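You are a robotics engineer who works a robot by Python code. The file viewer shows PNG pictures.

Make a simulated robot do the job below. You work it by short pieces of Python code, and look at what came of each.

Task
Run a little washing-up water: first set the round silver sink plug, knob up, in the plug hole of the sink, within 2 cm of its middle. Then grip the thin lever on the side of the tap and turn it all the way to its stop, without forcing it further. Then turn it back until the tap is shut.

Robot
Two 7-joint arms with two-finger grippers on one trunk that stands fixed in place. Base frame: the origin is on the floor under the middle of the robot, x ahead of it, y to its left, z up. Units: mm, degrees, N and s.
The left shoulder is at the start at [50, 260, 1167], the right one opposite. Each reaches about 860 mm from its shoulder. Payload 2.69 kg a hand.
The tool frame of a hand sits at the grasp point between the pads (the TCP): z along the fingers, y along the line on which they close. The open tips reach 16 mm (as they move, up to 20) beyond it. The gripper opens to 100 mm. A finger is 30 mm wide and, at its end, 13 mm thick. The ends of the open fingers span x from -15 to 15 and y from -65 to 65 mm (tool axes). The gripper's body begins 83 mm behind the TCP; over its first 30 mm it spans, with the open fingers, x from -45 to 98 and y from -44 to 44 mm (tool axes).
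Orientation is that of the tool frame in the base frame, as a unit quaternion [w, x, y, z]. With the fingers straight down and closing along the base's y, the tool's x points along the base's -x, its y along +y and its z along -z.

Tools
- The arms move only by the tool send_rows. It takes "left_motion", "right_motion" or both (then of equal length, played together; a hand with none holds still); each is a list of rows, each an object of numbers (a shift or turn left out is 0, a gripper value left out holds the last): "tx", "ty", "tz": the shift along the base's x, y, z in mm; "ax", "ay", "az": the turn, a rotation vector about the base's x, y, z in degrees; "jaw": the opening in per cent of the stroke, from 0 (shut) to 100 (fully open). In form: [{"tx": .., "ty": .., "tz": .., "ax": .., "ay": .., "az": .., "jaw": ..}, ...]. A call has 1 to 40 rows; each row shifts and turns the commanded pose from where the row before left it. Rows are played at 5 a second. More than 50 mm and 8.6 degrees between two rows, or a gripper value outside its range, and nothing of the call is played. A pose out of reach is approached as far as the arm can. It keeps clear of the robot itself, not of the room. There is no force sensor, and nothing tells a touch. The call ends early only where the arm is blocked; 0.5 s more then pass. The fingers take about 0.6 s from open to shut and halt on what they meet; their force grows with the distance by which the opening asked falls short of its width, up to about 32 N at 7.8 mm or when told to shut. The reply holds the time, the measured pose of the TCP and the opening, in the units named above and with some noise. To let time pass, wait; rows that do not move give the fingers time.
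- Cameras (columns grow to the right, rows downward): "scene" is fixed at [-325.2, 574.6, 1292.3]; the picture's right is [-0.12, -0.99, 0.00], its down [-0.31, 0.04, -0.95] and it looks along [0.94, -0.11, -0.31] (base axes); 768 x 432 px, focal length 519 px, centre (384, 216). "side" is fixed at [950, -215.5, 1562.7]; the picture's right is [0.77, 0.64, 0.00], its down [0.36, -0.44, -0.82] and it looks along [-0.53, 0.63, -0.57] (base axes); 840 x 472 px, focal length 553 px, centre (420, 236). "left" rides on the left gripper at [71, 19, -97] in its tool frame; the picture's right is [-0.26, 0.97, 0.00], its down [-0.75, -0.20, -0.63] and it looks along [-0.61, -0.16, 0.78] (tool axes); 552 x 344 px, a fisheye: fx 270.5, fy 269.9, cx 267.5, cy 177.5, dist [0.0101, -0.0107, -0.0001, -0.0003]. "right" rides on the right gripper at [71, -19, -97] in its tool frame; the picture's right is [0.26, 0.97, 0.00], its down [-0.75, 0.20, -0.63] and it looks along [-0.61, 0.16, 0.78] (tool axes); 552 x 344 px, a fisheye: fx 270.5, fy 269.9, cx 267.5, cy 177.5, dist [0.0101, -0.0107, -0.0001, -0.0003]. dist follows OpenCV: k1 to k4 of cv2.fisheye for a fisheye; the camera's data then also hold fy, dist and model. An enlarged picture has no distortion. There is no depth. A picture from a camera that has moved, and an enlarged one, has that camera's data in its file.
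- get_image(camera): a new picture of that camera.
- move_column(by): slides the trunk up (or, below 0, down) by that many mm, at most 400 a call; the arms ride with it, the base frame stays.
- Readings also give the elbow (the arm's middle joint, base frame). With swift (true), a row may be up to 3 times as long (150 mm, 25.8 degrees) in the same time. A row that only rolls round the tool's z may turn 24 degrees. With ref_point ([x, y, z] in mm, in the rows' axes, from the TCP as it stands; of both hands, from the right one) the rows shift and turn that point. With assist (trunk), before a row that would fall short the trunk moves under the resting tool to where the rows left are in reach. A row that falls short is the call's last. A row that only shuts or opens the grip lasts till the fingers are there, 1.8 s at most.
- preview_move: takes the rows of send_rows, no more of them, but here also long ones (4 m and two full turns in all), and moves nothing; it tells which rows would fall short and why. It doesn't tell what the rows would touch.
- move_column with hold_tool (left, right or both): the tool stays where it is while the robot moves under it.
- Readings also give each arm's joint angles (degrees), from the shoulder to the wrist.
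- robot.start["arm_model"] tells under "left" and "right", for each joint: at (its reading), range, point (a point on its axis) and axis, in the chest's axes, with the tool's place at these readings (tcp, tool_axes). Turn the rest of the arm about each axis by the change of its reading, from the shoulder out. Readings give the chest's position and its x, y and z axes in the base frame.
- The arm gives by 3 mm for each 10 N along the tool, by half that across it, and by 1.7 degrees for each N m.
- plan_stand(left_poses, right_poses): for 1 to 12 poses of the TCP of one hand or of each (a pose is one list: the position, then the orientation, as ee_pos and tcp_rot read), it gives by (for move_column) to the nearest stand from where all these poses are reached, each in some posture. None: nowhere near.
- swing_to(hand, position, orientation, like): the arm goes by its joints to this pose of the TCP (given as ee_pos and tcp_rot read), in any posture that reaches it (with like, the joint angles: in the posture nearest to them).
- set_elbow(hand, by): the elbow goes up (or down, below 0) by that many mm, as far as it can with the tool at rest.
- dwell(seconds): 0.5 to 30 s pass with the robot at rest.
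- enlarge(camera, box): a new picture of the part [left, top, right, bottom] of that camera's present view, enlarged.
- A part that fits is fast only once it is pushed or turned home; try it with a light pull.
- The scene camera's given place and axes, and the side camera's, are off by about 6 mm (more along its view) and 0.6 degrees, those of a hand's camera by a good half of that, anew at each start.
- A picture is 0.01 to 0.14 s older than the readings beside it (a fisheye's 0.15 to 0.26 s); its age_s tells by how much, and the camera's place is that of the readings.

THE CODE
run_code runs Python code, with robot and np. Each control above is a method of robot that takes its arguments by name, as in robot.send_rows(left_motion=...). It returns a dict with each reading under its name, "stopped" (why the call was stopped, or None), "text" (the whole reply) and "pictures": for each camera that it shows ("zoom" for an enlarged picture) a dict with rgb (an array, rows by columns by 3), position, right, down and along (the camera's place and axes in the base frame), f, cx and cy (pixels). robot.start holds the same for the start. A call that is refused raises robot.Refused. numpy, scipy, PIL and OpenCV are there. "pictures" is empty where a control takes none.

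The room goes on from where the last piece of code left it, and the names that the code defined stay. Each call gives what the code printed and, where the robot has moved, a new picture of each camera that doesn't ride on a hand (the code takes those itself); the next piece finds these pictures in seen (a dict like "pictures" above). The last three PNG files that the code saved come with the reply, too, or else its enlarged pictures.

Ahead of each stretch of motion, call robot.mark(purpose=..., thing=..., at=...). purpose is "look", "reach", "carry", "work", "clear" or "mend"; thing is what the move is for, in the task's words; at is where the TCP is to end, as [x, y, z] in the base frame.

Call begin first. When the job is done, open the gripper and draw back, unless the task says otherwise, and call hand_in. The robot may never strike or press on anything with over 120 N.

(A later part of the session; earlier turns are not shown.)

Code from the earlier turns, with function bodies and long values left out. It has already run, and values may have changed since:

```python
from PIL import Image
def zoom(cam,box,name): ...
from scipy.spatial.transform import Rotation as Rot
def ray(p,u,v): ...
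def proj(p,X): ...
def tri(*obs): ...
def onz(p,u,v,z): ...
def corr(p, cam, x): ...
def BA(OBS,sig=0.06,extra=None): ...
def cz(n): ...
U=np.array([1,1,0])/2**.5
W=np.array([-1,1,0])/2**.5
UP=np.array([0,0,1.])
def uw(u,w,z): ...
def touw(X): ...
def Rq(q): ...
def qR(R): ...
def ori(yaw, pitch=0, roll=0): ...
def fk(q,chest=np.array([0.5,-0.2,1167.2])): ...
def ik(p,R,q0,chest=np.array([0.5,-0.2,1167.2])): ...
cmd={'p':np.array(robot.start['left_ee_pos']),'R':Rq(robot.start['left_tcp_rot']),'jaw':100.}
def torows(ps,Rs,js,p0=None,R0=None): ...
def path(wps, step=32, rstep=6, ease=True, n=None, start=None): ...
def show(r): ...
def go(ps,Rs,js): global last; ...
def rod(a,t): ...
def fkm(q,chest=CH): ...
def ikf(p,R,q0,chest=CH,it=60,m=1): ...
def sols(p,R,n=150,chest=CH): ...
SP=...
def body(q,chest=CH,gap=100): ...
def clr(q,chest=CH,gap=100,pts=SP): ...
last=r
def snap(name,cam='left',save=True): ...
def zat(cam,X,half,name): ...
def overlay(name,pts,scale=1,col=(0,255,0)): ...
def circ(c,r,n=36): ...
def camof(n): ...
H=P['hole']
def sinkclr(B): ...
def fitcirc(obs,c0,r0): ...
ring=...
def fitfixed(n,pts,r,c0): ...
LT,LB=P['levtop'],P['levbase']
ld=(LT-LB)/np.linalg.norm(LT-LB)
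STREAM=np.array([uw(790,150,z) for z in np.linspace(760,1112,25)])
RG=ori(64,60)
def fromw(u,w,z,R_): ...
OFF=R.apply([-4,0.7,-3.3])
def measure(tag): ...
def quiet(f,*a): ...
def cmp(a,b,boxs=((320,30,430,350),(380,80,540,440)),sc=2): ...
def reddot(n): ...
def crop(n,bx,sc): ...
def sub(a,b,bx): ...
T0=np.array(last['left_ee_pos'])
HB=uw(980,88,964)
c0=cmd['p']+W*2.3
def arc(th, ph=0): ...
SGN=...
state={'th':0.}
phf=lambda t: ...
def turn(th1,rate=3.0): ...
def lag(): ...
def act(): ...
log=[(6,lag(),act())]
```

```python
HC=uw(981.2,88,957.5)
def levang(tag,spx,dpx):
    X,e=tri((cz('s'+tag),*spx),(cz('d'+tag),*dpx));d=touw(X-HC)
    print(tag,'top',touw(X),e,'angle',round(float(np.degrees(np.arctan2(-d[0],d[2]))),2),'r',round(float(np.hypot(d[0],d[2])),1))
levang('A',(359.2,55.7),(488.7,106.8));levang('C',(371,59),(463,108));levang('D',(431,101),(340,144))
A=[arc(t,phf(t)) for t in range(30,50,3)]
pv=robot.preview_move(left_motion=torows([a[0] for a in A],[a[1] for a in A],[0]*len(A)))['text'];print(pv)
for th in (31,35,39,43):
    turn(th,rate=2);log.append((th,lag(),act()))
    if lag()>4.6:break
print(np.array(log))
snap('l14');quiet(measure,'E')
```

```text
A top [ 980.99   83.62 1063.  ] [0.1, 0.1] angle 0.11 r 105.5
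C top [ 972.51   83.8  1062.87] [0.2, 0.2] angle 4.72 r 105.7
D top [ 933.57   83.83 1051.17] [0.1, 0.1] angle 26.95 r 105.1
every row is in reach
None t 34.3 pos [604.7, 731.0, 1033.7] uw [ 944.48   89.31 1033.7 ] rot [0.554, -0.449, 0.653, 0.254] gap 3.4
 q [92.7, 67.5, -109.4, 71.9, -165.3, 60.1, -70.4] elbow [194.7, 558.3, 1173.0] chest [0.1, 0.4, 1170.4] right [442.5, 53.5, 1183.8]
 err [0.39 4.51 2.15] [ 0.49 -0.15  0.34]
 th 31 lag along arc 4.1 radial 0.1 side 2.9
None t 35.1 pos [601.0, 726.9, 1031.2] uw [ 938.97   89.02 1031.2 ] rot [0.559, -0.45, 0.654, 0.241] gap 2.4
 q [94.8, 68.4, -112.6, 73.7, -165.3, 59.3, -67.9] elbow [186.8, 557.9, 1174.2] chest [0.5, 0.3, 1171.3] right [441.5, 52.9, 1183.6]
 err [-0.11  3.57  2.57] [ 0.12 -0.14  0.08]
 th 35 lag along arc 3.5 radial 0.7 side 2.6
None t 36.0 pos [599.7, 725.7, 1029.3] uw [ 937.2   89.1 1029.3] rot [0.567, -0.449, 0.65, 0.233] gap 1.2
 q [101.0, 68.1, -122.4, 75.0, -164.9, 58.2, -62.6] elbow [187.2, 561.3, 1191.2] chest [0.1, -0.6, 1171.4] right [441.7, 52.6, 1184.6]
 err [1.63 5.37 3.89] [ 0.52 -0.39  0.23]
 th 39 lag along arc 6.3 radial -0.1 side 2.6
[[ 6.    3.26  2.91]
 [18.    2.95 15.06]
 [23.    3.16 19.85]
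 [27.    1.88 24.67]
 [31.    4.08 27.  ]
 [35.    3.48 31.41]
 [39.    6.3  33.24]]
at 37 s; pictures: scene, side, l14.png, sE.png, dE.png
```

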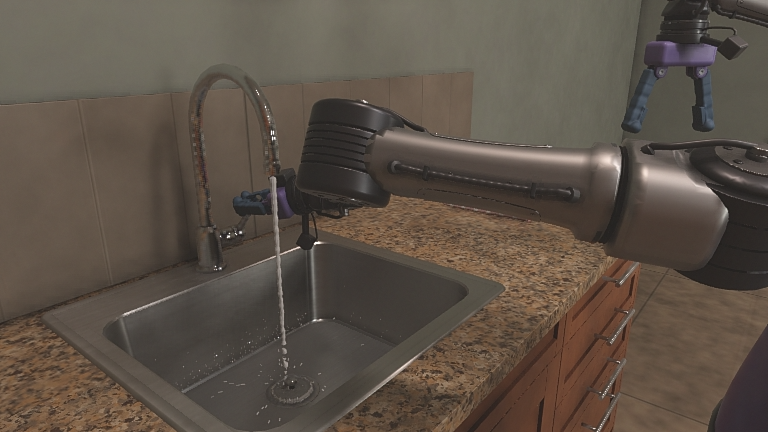

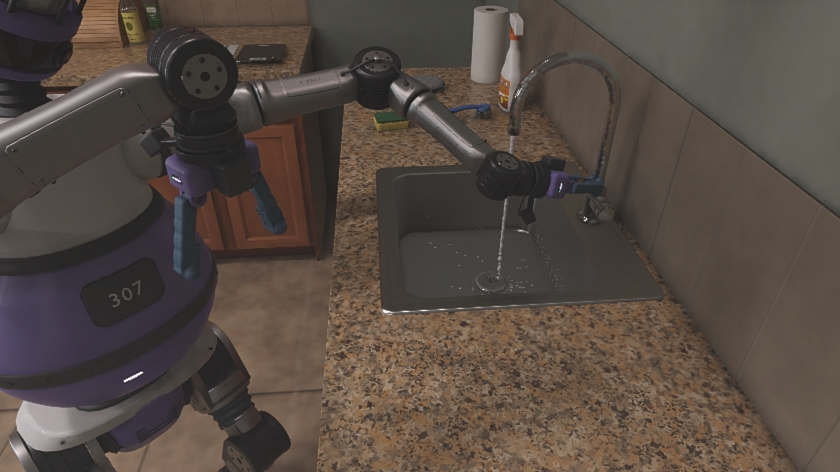

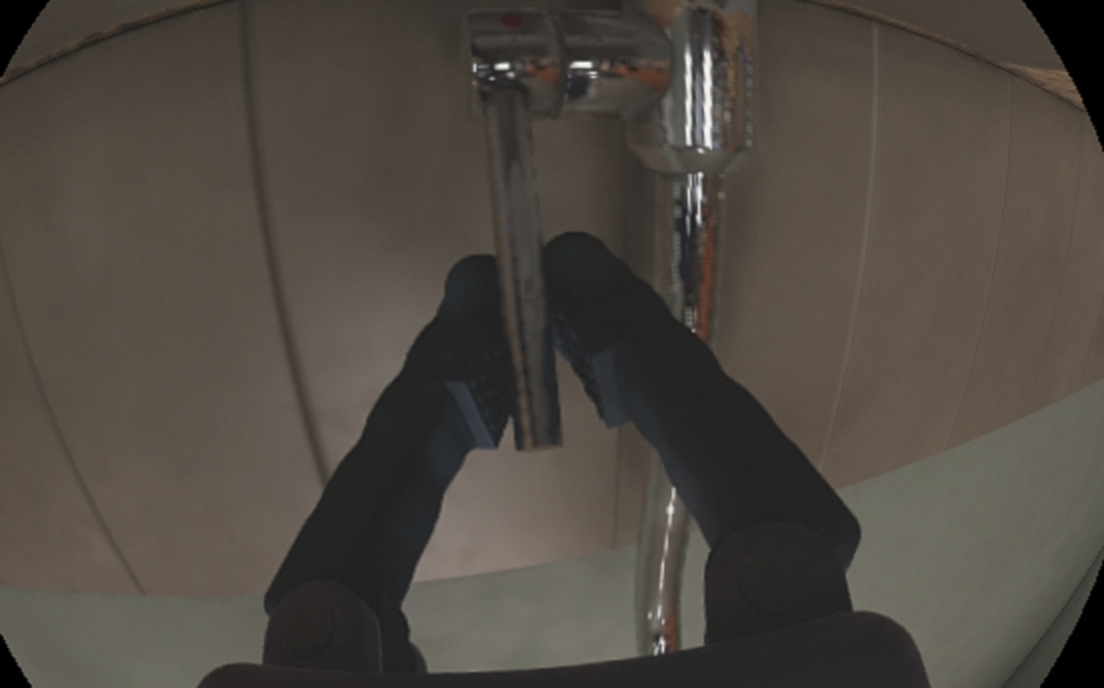

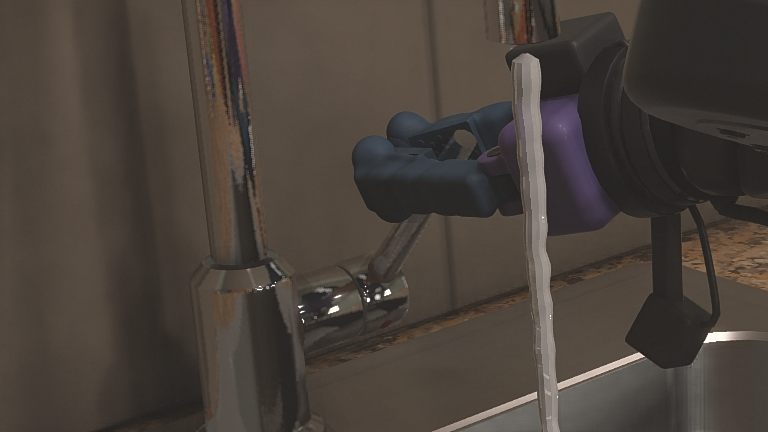

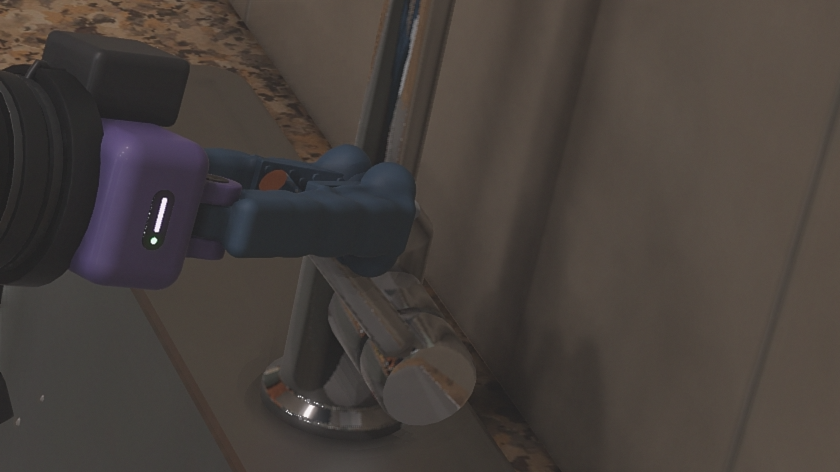

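```python
levang('E',(465,141),(274,180))
T=np.array(last['left_ee_pos']);R=Rq(last['left_tcp_rot'])
def levtool(ang):
    Ra=Rot.from_rotvec(-W*np.radians(ang))
    a=R.inv().apply(HC+OFF+Ra.apply(LT-HC)-T);b=R.inv().apply(HC+OFF+Ra.apply(LB-HC)-T)
    for x in(-10,0,10,15):
        t=(x-a[0])/(b[0]-a[0]);print('   x',x,a+t*(b-a))
    print('   top',a)
X=tri((cz('sE'),465,141),(cz('dE'),274,180))[0];d=touw(X-HC);angE=np.degrees(np.arctan2(-d[0],d[2]));levtool(angE)
print(last['text'])
```

```text
E top [ 913.45   83.88 1038.07] [0.7, 0.7] angle 40.06 r 105.3
   x -10 [-10.    -1.52 -31.23]
   x 0 [  0.    -0.59 -17.55]
   x 10 [10.    0.33 -3.87]
   x 15 [15.    0.8   2.96]
   top [ -6.74  -1.22 -26.77]
t: 36.0
left_ee_pos: [599.7, 725.7, 1029.3]
left_tcp_rot: [0.567, -0.449, 0.65, 0.233]
left_finger_gap: 1.2
left_joint angles: [101.0, 68.1, -122.4, 75.0, -164.9, 58.2, -62.6]
left_elbow: [187.2, 561.3, 1191.2]
right_ee_pos: [441.7, 52.6, 1184.6]
right_tcp_rot: [0.0, 0.0, 1.0, 0.0]
right_finger_gap: 99.9
right_joint angles: [111.0, 0.2, -78.6, 73.0, -72.5, 106.4, -102.6]
right_elbow: [354.7, -244.0, 1294.9]
left joints allow a turn about the tool's z of: [110.0, -230.0]
trunk travel left (down, up): [-225.0, 98.0]
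chest position: [0.1, -0.6, 1171.4]
chest axes: [[1.0, 0.0, 0.0], [0.0, 1.0, -0.0004], [0.0, 0.0004, 1.0]]
at 37 s; pictures: none, as the robot has not moved
```

```python
turn(41.3,rate=1.2);log.append((41.3,lag(),act()))
snap('l15');quiet(measure,'F')
print('side top',sub('dE','dF',(258,168,292,194)),'side shaft',sub('dE','dF',(335,272,400,335)),'scene shaft',sub('sE','sF',(372,232,420,285)),'hand',sub('dE','dF',(140,190,180,255)))
```

```text
None t 40.3 pos [599.7, 725.7, 1029.3] uw [ 937.2   89.1 1029.3] rot [0.568, -0.449, 0.649, 0.231] gap 1.2
 q [105.9, 67.2, -128.8, 75.4, -163.5, 57.9, -60.9] elbow [189.2, 559.6, 1192.6] chest [-0.1, -0.1, 1165.1] right [442.0, 52.5, 1184.5]
 err [3.31 7.03 5.87] [ 0.66 -0.09  0.59]
 th 41.3 lag along arc 9.4 radial -0.4 side 2.6
side top [-0.06  0.01  1.  ] side shaft [-0.07 -0.11  1.  ] scene shaft [0. 0. 1.] hand [-1.03  0.57  1.  ]
at 42 s; pictures: scene, side, l15.png, sF.png, dF.png
```

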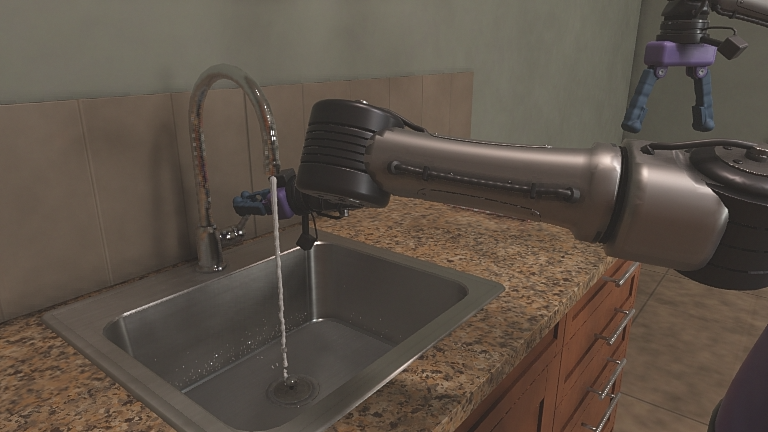

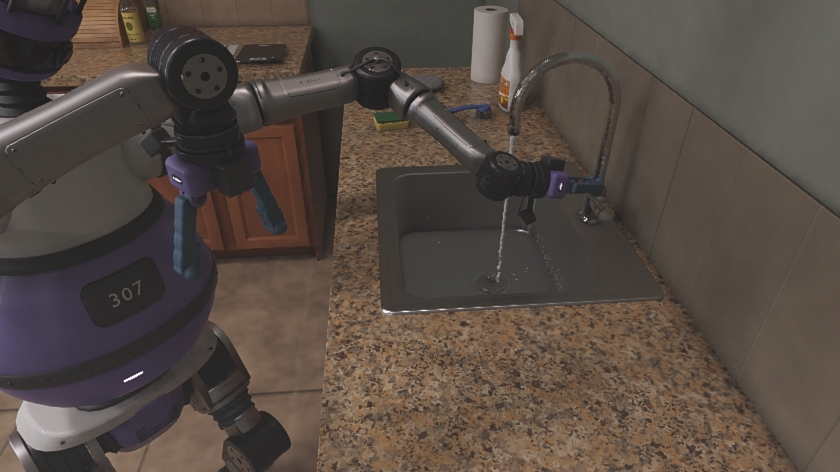

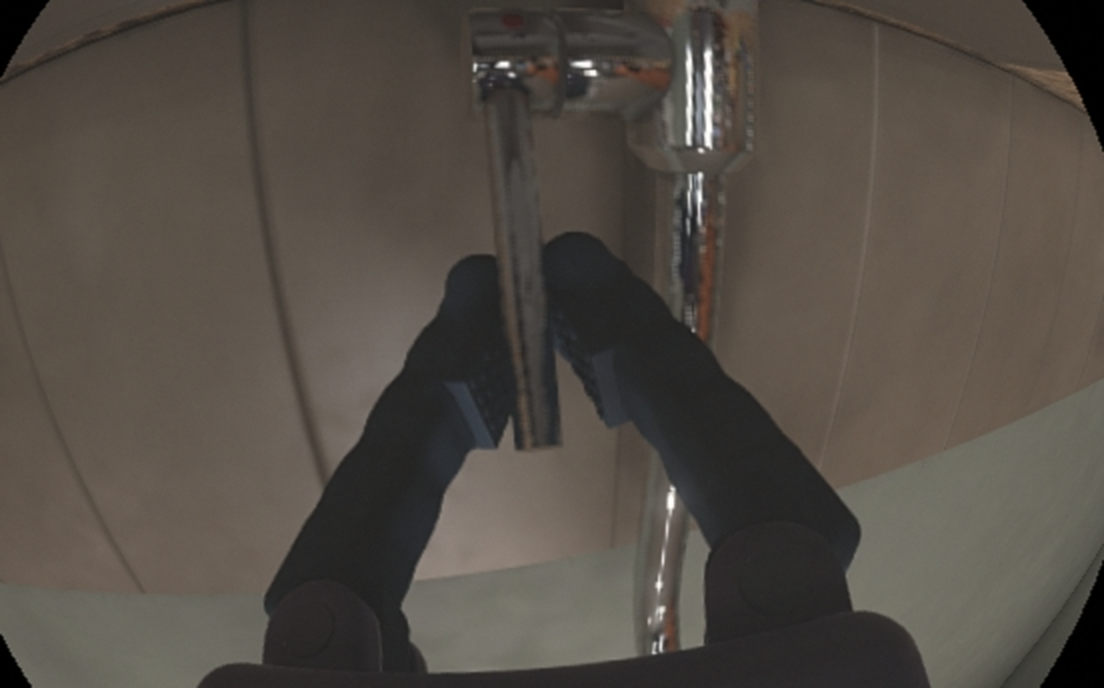

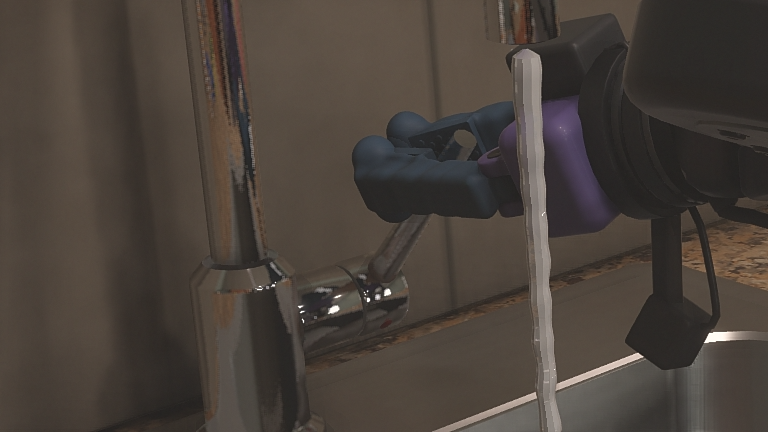

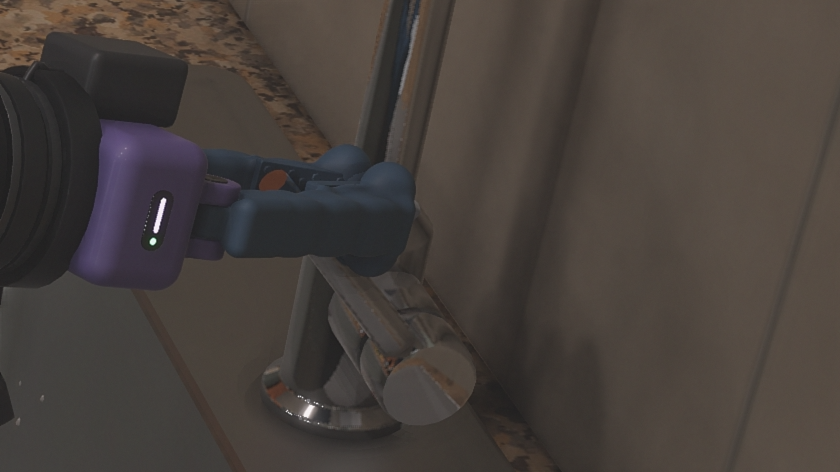

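```python
T=np.array(last['left_ee_pos']);R=Rq(last['left_tcp_rot'])
sF,dF=cz('sF'),cz('dF')
bl={'Lup':tri((sF,375,158),(dF,345,171)),'Rup':tri((sF,408,133),(dF,387,190))}
for k,(X,e) in bl.items():print(k,X,e,'tool',R.inv().apply(X-T))
mid=R.inv().apply((bl['Lup'][0]+bl['Rup'][0])/2-T);print(mid)
top=tri((sF,465,141),(dF,274,180))[0]
Ra=Rot.from_rotvec(-W*np.radians(40.06));dl=Ra.apply(-ld)
a=R.inv().apply(top-T);dv=R.inv().apply(dl);print('lever top in tool',a,'dir',dv)
# the same for the first grip
TB=np.array([632.3,756.4,1040.7]);RB=Rq([0.422,-0.46,0.734,0.266]);sB,dB=cz('sB'),cz('dB')
for nm,X in(('Lup',tri((sB,306,110),(dB,489,137))),('Rup',tri((sB,337,95),(dB,543,168))),('Rlo',tri((sB,367,133),(dB,506,221)))):print(nm,X[1],RB.inv().apply(X[0]-TB))
print('lever top',RB.inv().apply(uw(980.5,83.6,1063)-TB),RB.inv().apply(-ld))
zoom('left',[215,90,335,235],'l15_z');
```

```text
Lup [ 595.36  743.26 1029.03] [0.2, 0.2] tool [-5.59 12.32 12.  ]
Rup [ 614.79  732.1  1033.79] [0.0, 0.0] tool [ -5.55 -10.58  12.08]
[-5.57  0.87 12.04]
lever top in tool [ -2.38  -0.78 -25.73] dir [0.59 0.06 0.81]
Lup [0.4, 0.4] [-8.34 11.11 13.99]
Rup [0.5, 0.5] [ -9.43 -13.23  15.23]
Rlo [0.4, 0.4] [ 10.97 -14.85  12.64]
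lever top [-17.92  -3.39 -13.57] [0.86 0.06 0.51]
l15_z (552, 552, 3) {'position': array([534.7, 631.6, 982. ]), 'right': array([-0.83,  0.55,  0.04]), 'down': array([-0.2 , -0.37,  0.91]), 'along': array([0.52, 0.75, 0.42]), 'f': 979.3, 'cx': 246.0, 'cy': 335.7, 'age_s': 0.227}
at 44 s; pictures: l15_z.png
```

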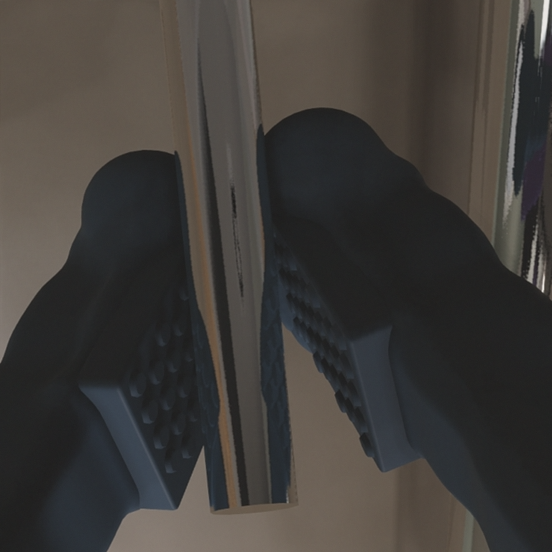

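```python
R1=cmd['R']
G1=T+R.apply([6.7,0,-12.3])-1.0*W
print(touw(G1),touw(cmd['p']))
robot.mark(purpose="mend",thing="thin lever of the tap: seat the slid grip anew",at=[float(x) for x in G1])
pc=cmd['p'].copy()
go([pc,pc+(G1-pc)*.6,G1,G1,G1],[R1]*5,[17,17,17,17,0])
snap('l16');quiet(measure,'G')
print('side shaft',sub('dF','dG',(345,285,400,335)),'scene shaft',sub('sF','sG',(372,240,415,285)))
```

```text
[ 924.25   83.9  1026.  ] [ 929.89   86.46 1023.43]
None t 46.0 pos [593.4, 716.0, 1026.0] uw [ 925.89   86.69 1026.  ] rot [0.566, -0.45, 0.653, 0.226] gap 11.4
 q [106.5, 68.6, -128.7, 78.7, -163.9, 59.1, -60.8] elbow [180.9, 562.2, 1191.1] chest [-0.4, -0.4, 1165.1] right [441.6, 52.2, 1184.7]
 err [-0.82  3.13 -0.  ] [0.01 0.04 0.18]
side shaft [0.03 0.08 0.99] scene shaft [-0.02  0.02  1.  ]
at 47 s; pictures: scene, side, l16.png, sG.png, dG.png
```

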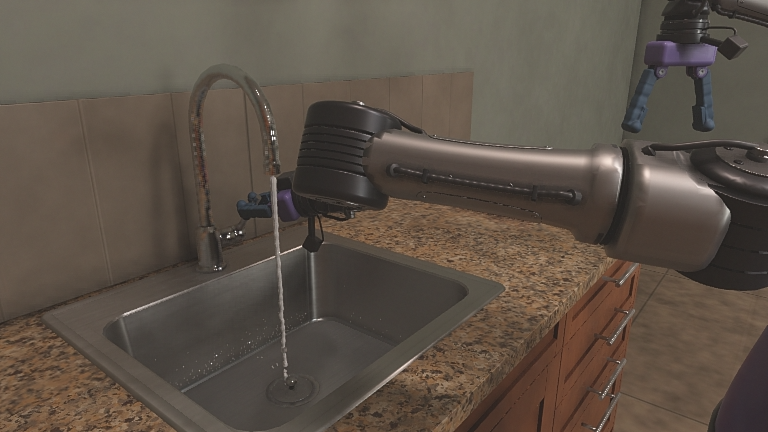

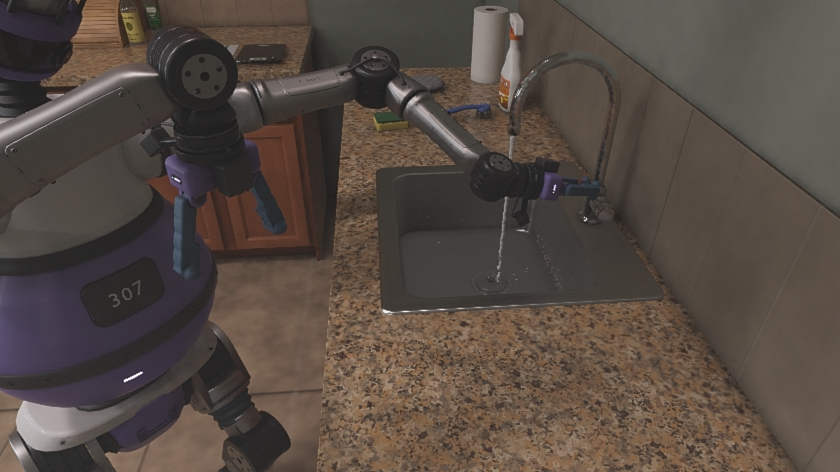

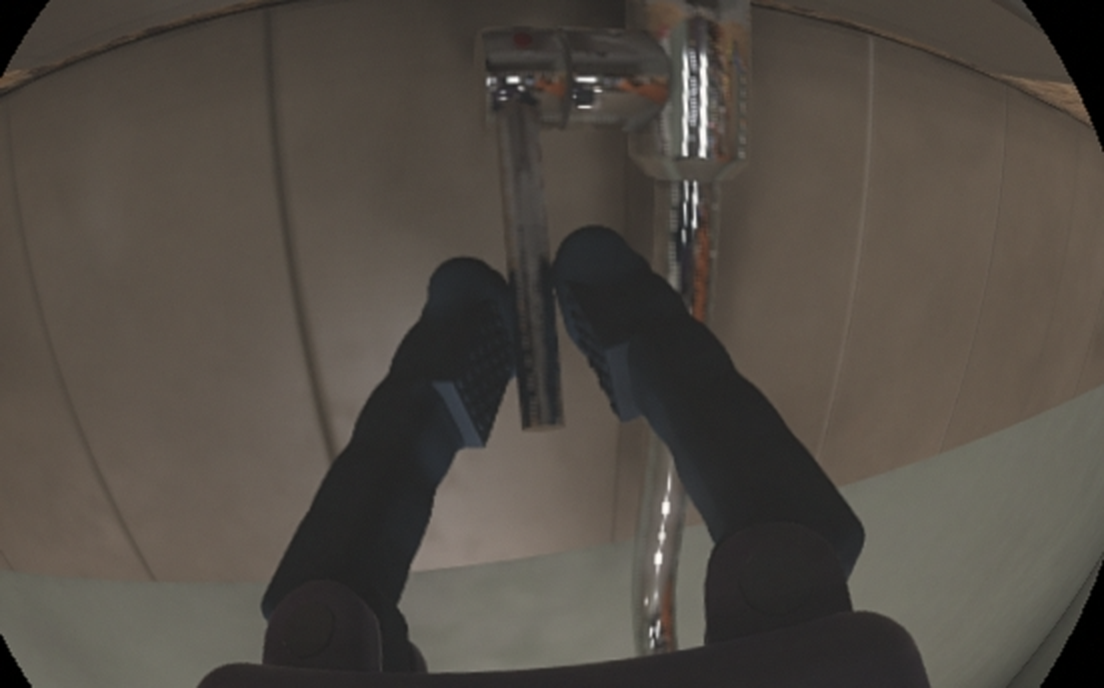

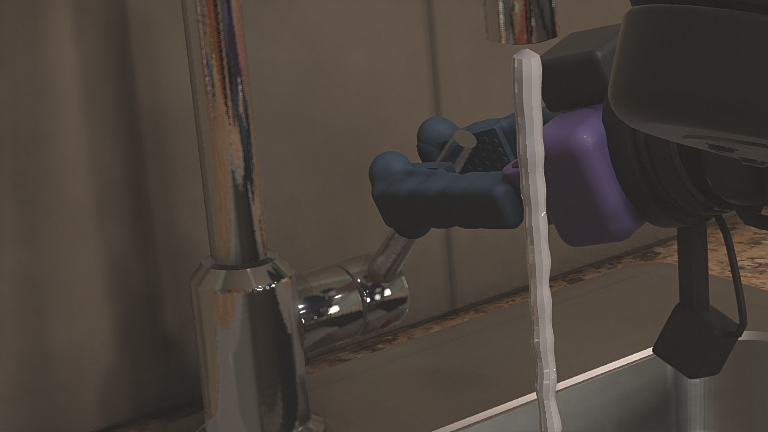

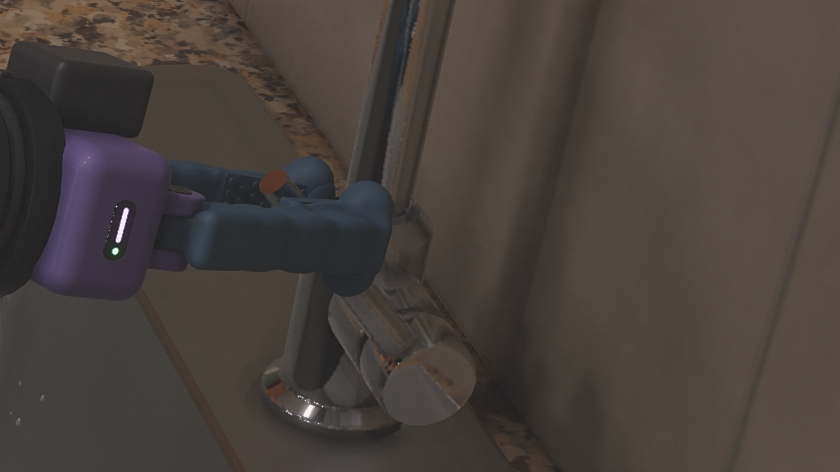

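```python
HB2=uw(980.5,88,961.5);c1=cmd['p']+W*1.2;PIV=np.array([6,0,11.])
def back(b,ph):
    Ra=Rot.from_rotvec(W*np.radians(b))
    Rh=Ra*R1*Rot.from_rotvec([0,np.radians(-SGN*ph),0])
    return HB2+Ra.apply(c1+R1.apply(PIV)-HB2)-Rh.apply(PIV),Rh
chest=np.array(last['chest position'])
for tot in(14,20,24):
    ph2=lambda b:tot*np.clip((b-6)/34,0,1)
    qq=np.array(last['left_joint angles']);print(tot);A=[]
    for b in range(5,45,5):
        p_,R_=back(b,ph2(b));qq,e=ikf(p_,R_,qq,chest);A.append((p_,R_));zt=R_.apply([0,0,1])
        if b%10==0:print('  ',b,touw(p_).round(0),qq.round(0),'e',round(e,1),'stream',round(clr(qq,chest,gap=10,pts=STREAM)),'spout',round(clr(qq,chest,gap=10,pts=SP[:25])),'hd',round(np.degrees(np.arctan2(zt[1],zt[0]))),'pitch',round(np.degrees(np.arccos(-zt[2]))))
    print(robot.preview_move(left_motion=torows([a[0] for a in A],[a[1] for a in A],[0]*len(A)))['text'])
print('first grip, same model:',clr(np.array([94.1,57.4,-104.1,49.3,-139.6,57.0,-102.7]),gap=10,pts=SP[:25]))
```

```text
14
   10 [ 936.   85. 1035.] [ 110.   67. -128.   73. -149.   56.  -74.] e 0.0 stream 31 spout 33 hd 57 pitch 67
   20 [ 949.   85. 1041.] [ 110.   63. -127.   66. -138.   55.  -85.] e 0.0 stream 38 spout 29 hd 59 pitch 61
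   30 [ 962.   84. 1045.] [ 109.   59. -126.   57. -126.   54.  -98.] e 0.0 stream 43 spout 24 hd 61 pitch 56
   40 [ 976.   84. 1046.] [ 106.   53. -124.   43. -114.   55. -112.] e 0.0 stream 50 spout 22 hd 64 pitch 50
every row is in reach
20
   10 [ 936.   85. 1034.] [ 109.   66. -128.   73. -151.   56.  -73.] e 0.0 stream 31 spout 33 hd 57 pitch 68
   20 [ 948.   85. 1040.] [ 110.   63. -128.   67. -142.   55.  -82.] e 0.0 stream 39 spout 33 hd 59 pitch 64
   30 [ 961.   84. 1044.] [ 109.   59. -127.   59. -133.   55.  -91.] e 0.0 stream 42 spout 29 hd 62 pitch 60
   40 [ 975.   84. 1046.] [ 106.   55. -126.   50. -124.   54. -102.] e 0.0 stream 47 spout 26 hd 64 pitch 56
every row is in reach
24
   10 [ 936.   85. 1034.] [ 109.   66. -128.   74. -151.   56.  -73.] e 0.0 stream 31 spout 34 hd 57 pitch 68
   20 [ 948.   84. 1040.] [ 109.   63. -128.   68. -144.   56.  -80.] e 0.0 stream 40 spout 35 hd 60 pitch 65
   30 [ 961.   84. 1044.] [ 108.   60. -128.   61. -137.   55.  -87.] e 0.0 stream 42 spout 32 hd 62 pitch 63
   40 [ 974.   83. 1045.] [ 106.   56. -127.   53. -130.   54.  -96.] e 0.0 stream 45 spout 30 hd 64 pitch 60
every row is in reach
first grip, same model: 23.709997956793117
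at 50 s; pictures: scene, side
```

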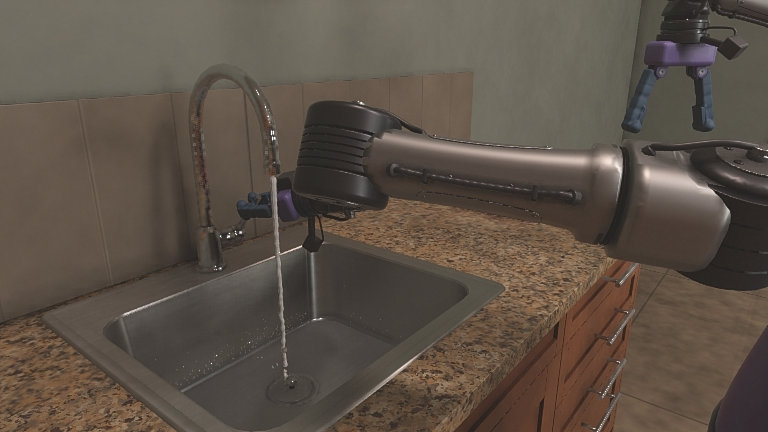

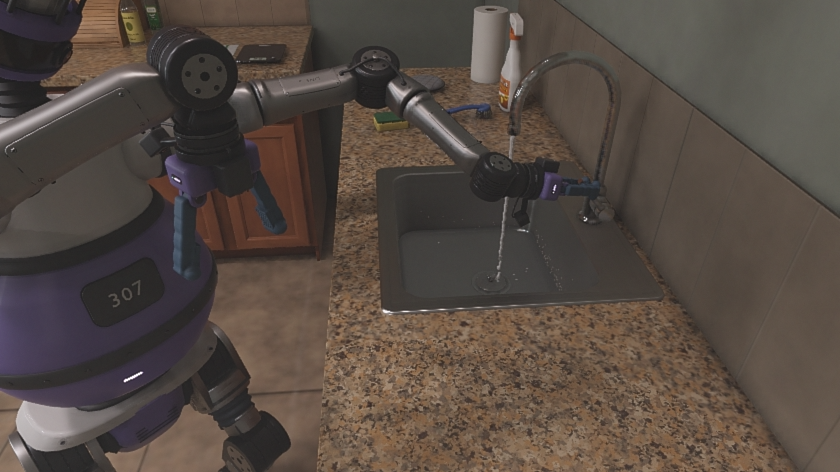

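```python
ph2=lambda b:15*np.clip((b-6)/34,0,1.2)
st2={'b':0.}
def turnback(bs):
    A=[back(b,ph2(b)) for b in bs]
    r=go([a[0] for a in A],[a[1] for a in A],[0]*len(A));st2['b']=bs[-1]
    e=np.array(r['left_ee_pos'])-cmd['p'];Ra=Rot.from_rotvec(-W*np.radians(40-bs[-1]))
    print(' b',bs[-1],'lag',round(float(-e@Ra.apply(U)),1),'radial',round(float(e@Ra.apply(UP)),1),'side',round(float(e@W),1))
robot.mark(purpose="work",thing="thin lever of the tap: turn it back until the tap is shut",at=[float(x) for x in back(41,ph2(41))[0]])
turnback([2,5.5,10,14.5,19,23.5,28,32,35.5,38,39.5])
snap('l17');quiet(measure,'H')
```

```text
None t 53.2 pos [627.1, 748.0, 1045.5] uw [ 972.34   85.49 1045.5 ] rot [0.365, -0.481, 0.765, 0.226] gap 11.4
 q [105.1, 54.5, -120.9, 45.6, -117.6, 56.5, -110.6] elbow [247.2, 517.2, 1209.1] chest [0.6, -0.2, 1162.3] right [442.1, 52.5, 1186.2]
 err [-3.01 -1.02 -0.69] [-0.48  0.55  0.18]
 b 39.5 lag 2.9 radial -0.7 side 1.4
at 53 s; pictures: scene, side, l17.png, sH.png, dH.png
```

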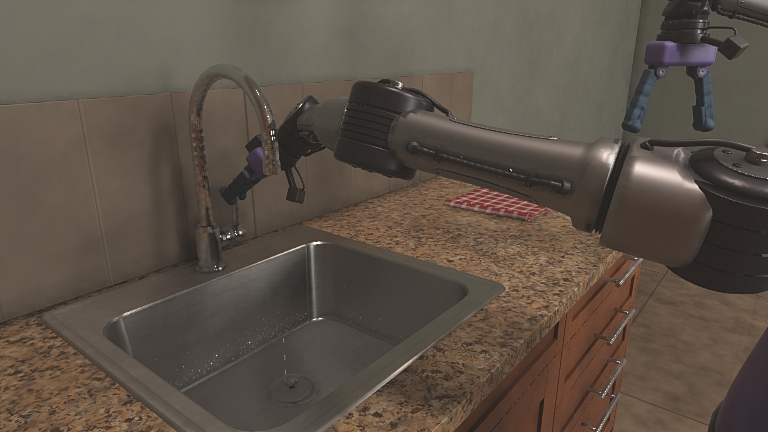

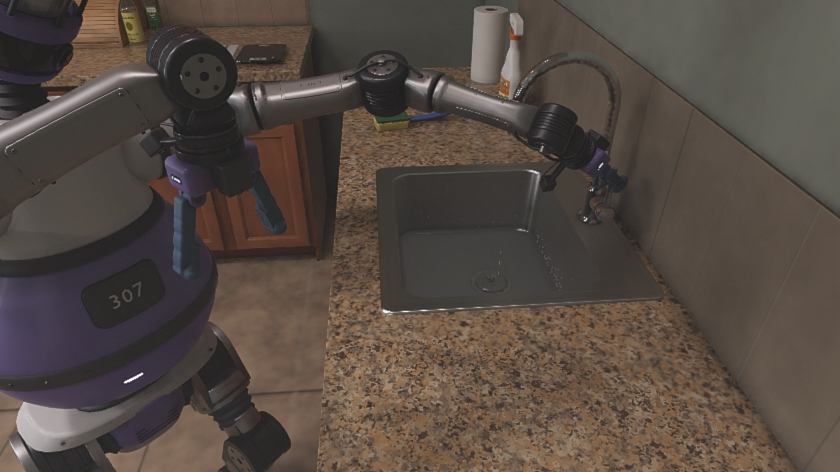

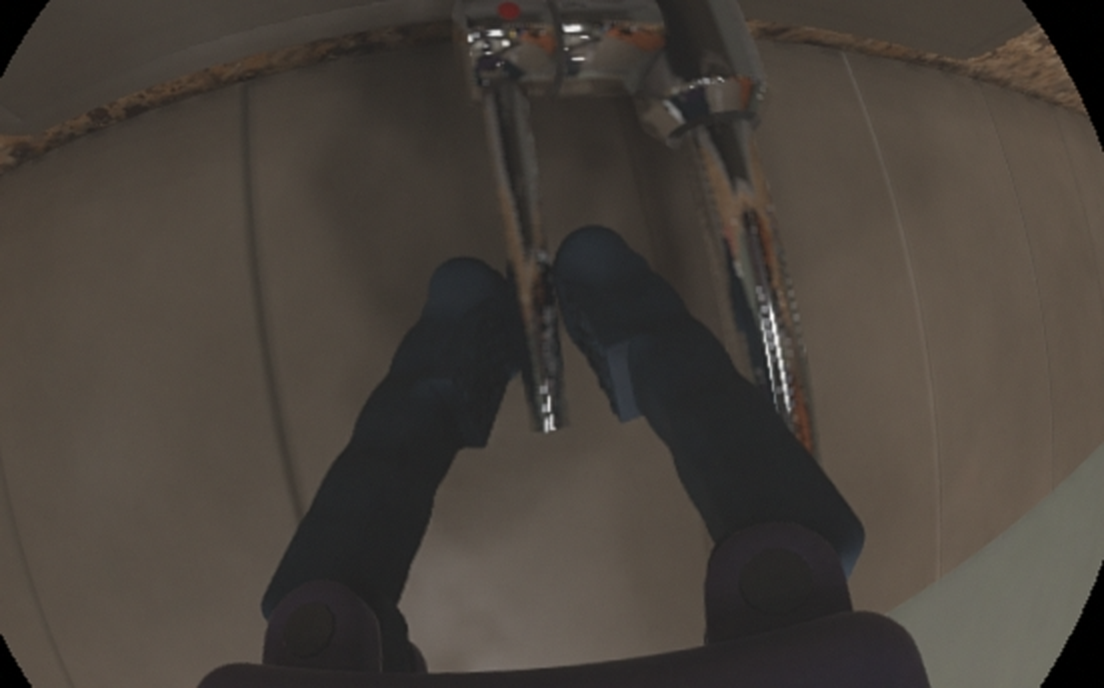

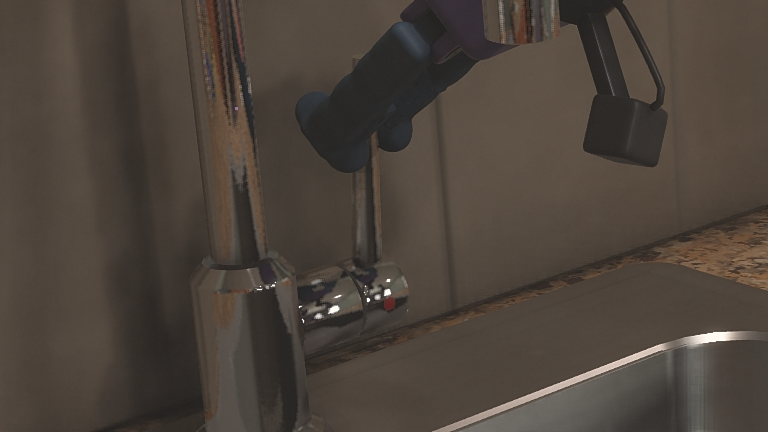

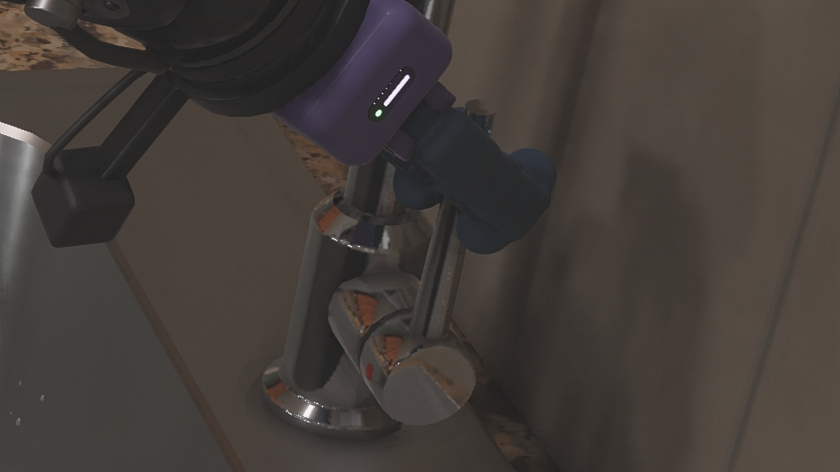

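```python
turnback([41,42.0])
quiet(measure,'I')
Image.fromarray(np.vstack([crop('dA',(455,88,515,125),10),crop('dI',(455,88,515,125),10)])).save('c1.png')
```

```text
None t 53.9 pos [629.3, 750.7, 1044.8] uw [ 975.81   85.84 1044.8 ] rot [0.355, -0.48, 0.77, 0.226] gap 11.4
 q [104.2, 53.3, -120.1, 42.7, -115.4, 56.5, -113.7] elbow [256.1, 512.9, 1204.2] chest [-1.3, -1.7, 1161.0] right [440.8, 53.0, 1185.7]
 err [-3.32 -0.73 -1.45] [-0.34  0.37  0.07]
 b 42.0 lag 2.8 radial -1.6 side 1.8
at 54 s; pictures: scene, side, sI.png, dI.png, c1.png
```

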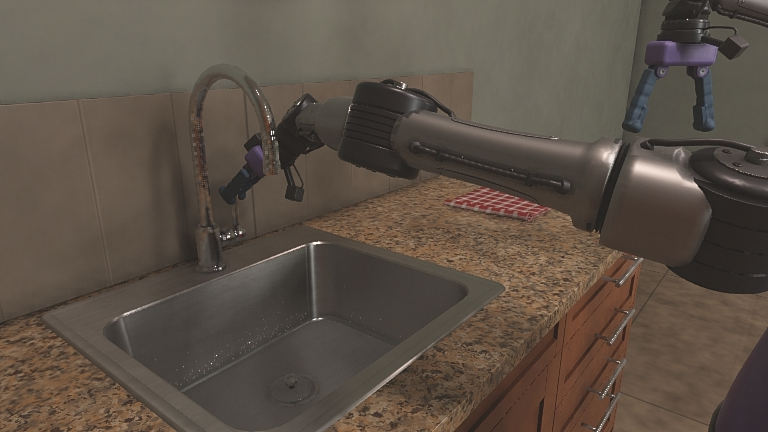

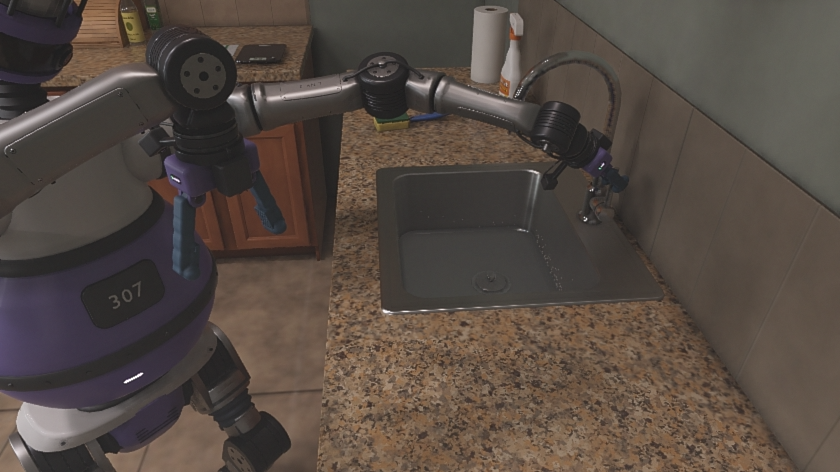

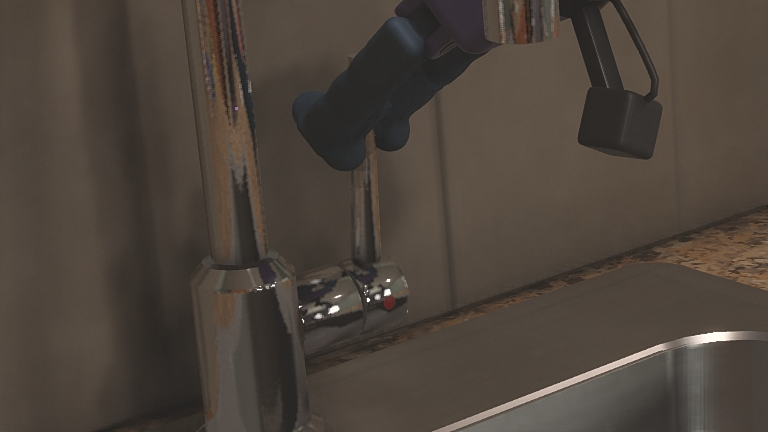

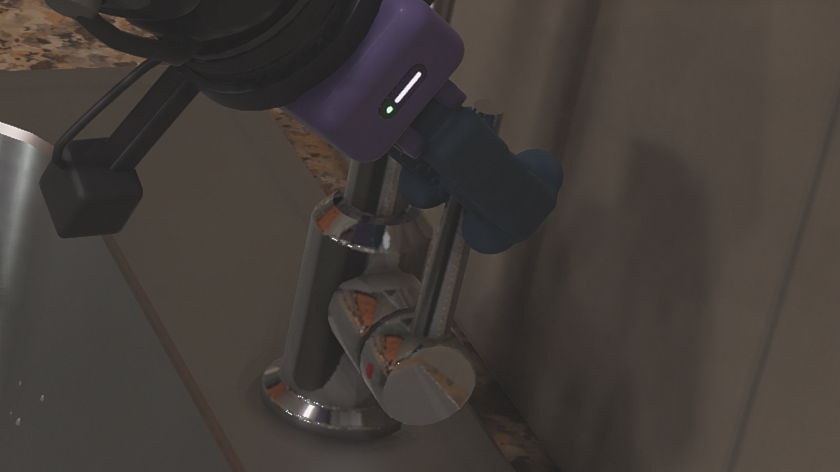

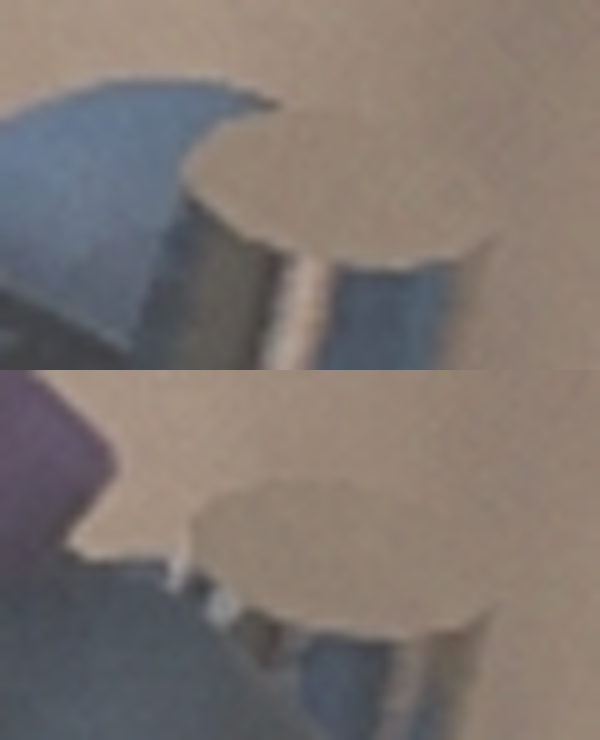

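```python
p0=cmd['p'].copy();R0=cmd['R'];z0=R0.apply([0,0,1])
END=uw(790,-10,1110)
wp=[(p0-z0*45,R0,34),(uw(880,35,1100),ori(58,48),75),(END,ori(50,42),100)]
ps,Rs,js=path(wp,step=34,start=(p0,R0,32))
qq=np.array(last['left_joint angles']);m=[];ch=np.array(last['chest position'])
for p_,R_,j in zip(ps,Rs,js):
    qq,e=ikf(p_,R_,qq,ch);m.append((round(clr(qq,ch,gap=j,pts=SP[:25])),round(clr(qq,ch,gap=j,pts=SP[25:])),round(e)))
print(m)
pv=robot.preview_move(left_motion=torows(ps,Rs,js))['text'];print(pv)
if 'every row' in pv and min(x[0] for x in m)>18 and min(x[1] for x in m)>5:
    robot.mark(purpose="clear",thing="thin lever of the tap",at=[float(x) for x in END])
    go([p0]+ps,[R0]+Rs,[32]+js)
    quiet(measure,'J');zat('scene',H+[0,0,15],36,'s_end')
```

```text
[(26, 15, 0), (35, 25, 0), (51, 45, 0), (63, 70, 0), (58, 96, 0), (60, 124, 0), (64, 151, 0), (69, 172, 0), (72, 182, 0)]
every row is in reach
None t 56.8 pos [567.0, 551.7, 1110.1] uw [ 791.04  -10.82 1110.1 ] rot [0.324, -0.397, 0.845, 0.152] gap 97.8
 q [124.3, 66.6, -117.9, 93.0, -117.3, 81.7, -104.4] elbow [177.3, 556.0, 1240.2] chest [-0.1, -0.3, 1163.8] right [442.7, 52.2, 1185.6]
 err [1.31 0.16 0.1 ] [-0.05  0.02  0.32]
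s_end [255, 346, 327, 418] expected at [388.67 219.45]
at 57 s; pictures: scene, side, sJ.png, dJ.png, s_end.png
```

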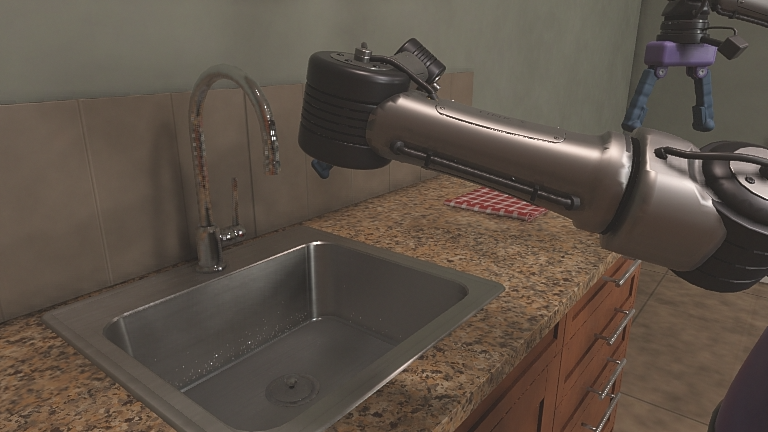

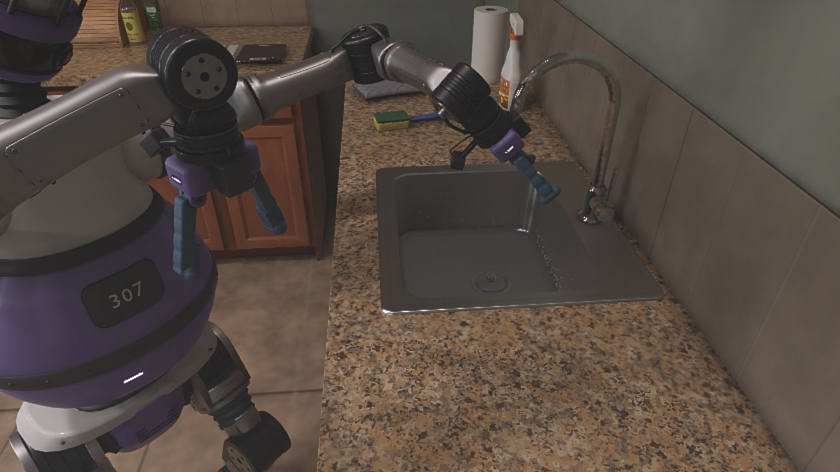

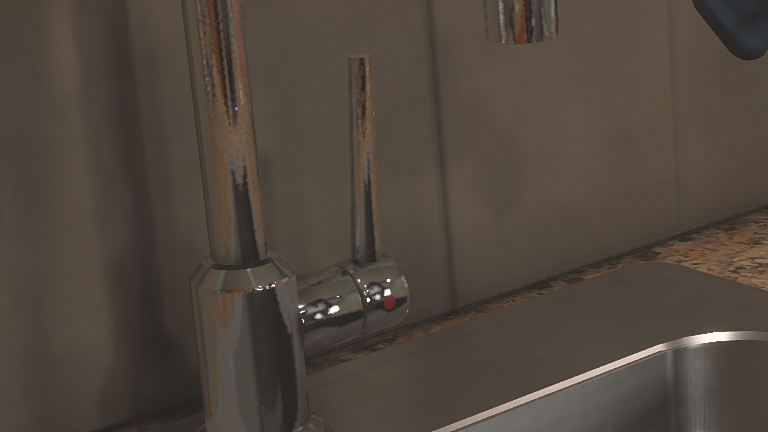

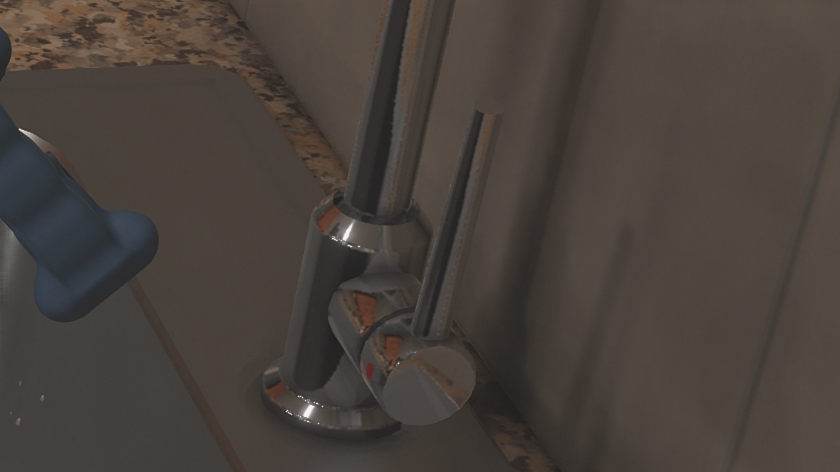

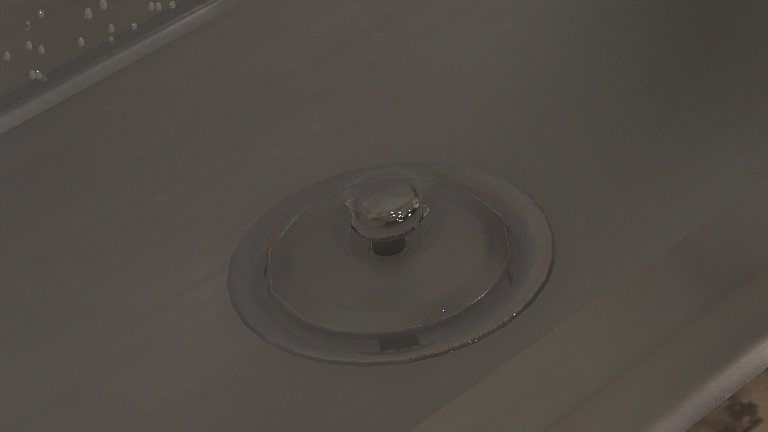

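```python
print('lever top shift px (scene)',sub('sA','sJ',(346,48,375,64)))
zat('side',H+[0,0,15],36,'d_end')
X,e=tri((cz('s_end'),386,197),(cz('d_end'),*proj(cz('d_end'),H+[0,0,24])));print('knob',X,e,'hole',ring[0][:3])
print('knob from the scene ray',onz(cz('s_end'),386,199,760.3))
overlay('d_end',[np.r_[ring[0][:2],760.3]])
```

```text
lever top shift px (scene) [0.06 0.33 1.02]
d_end [455, 242, 527, 314] expected at [422.66 237.92]
knob [441.13 654.6  759.59] [0.3, 0.3] hole [441.83 653.57 734.47]
knob from the scene ray [438.78 654.16 760.3 ]
at 57 s; pictures: d_end.png, d_end_o.png
```

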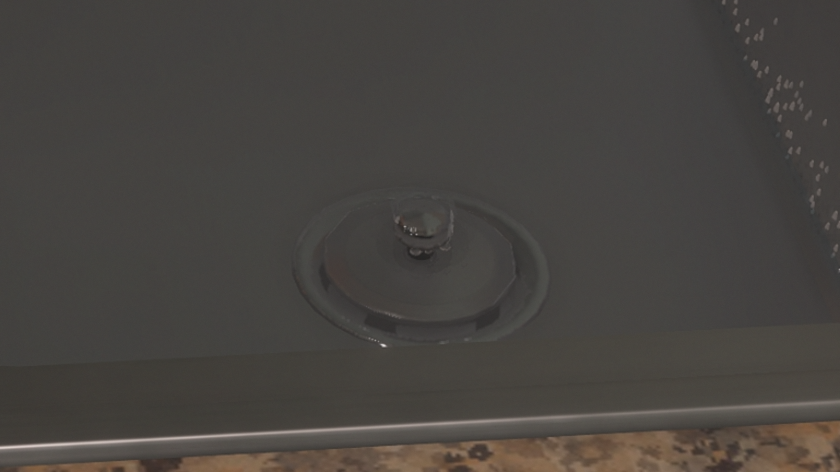

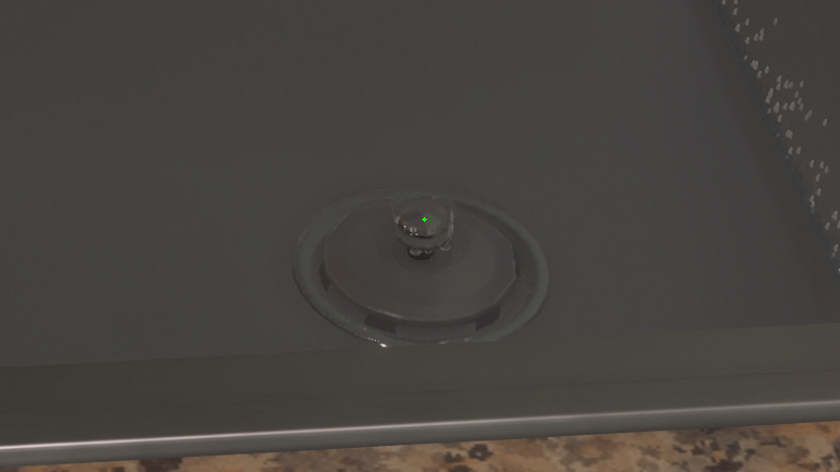

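Request:
hand_in()

```text
Handed in.
```

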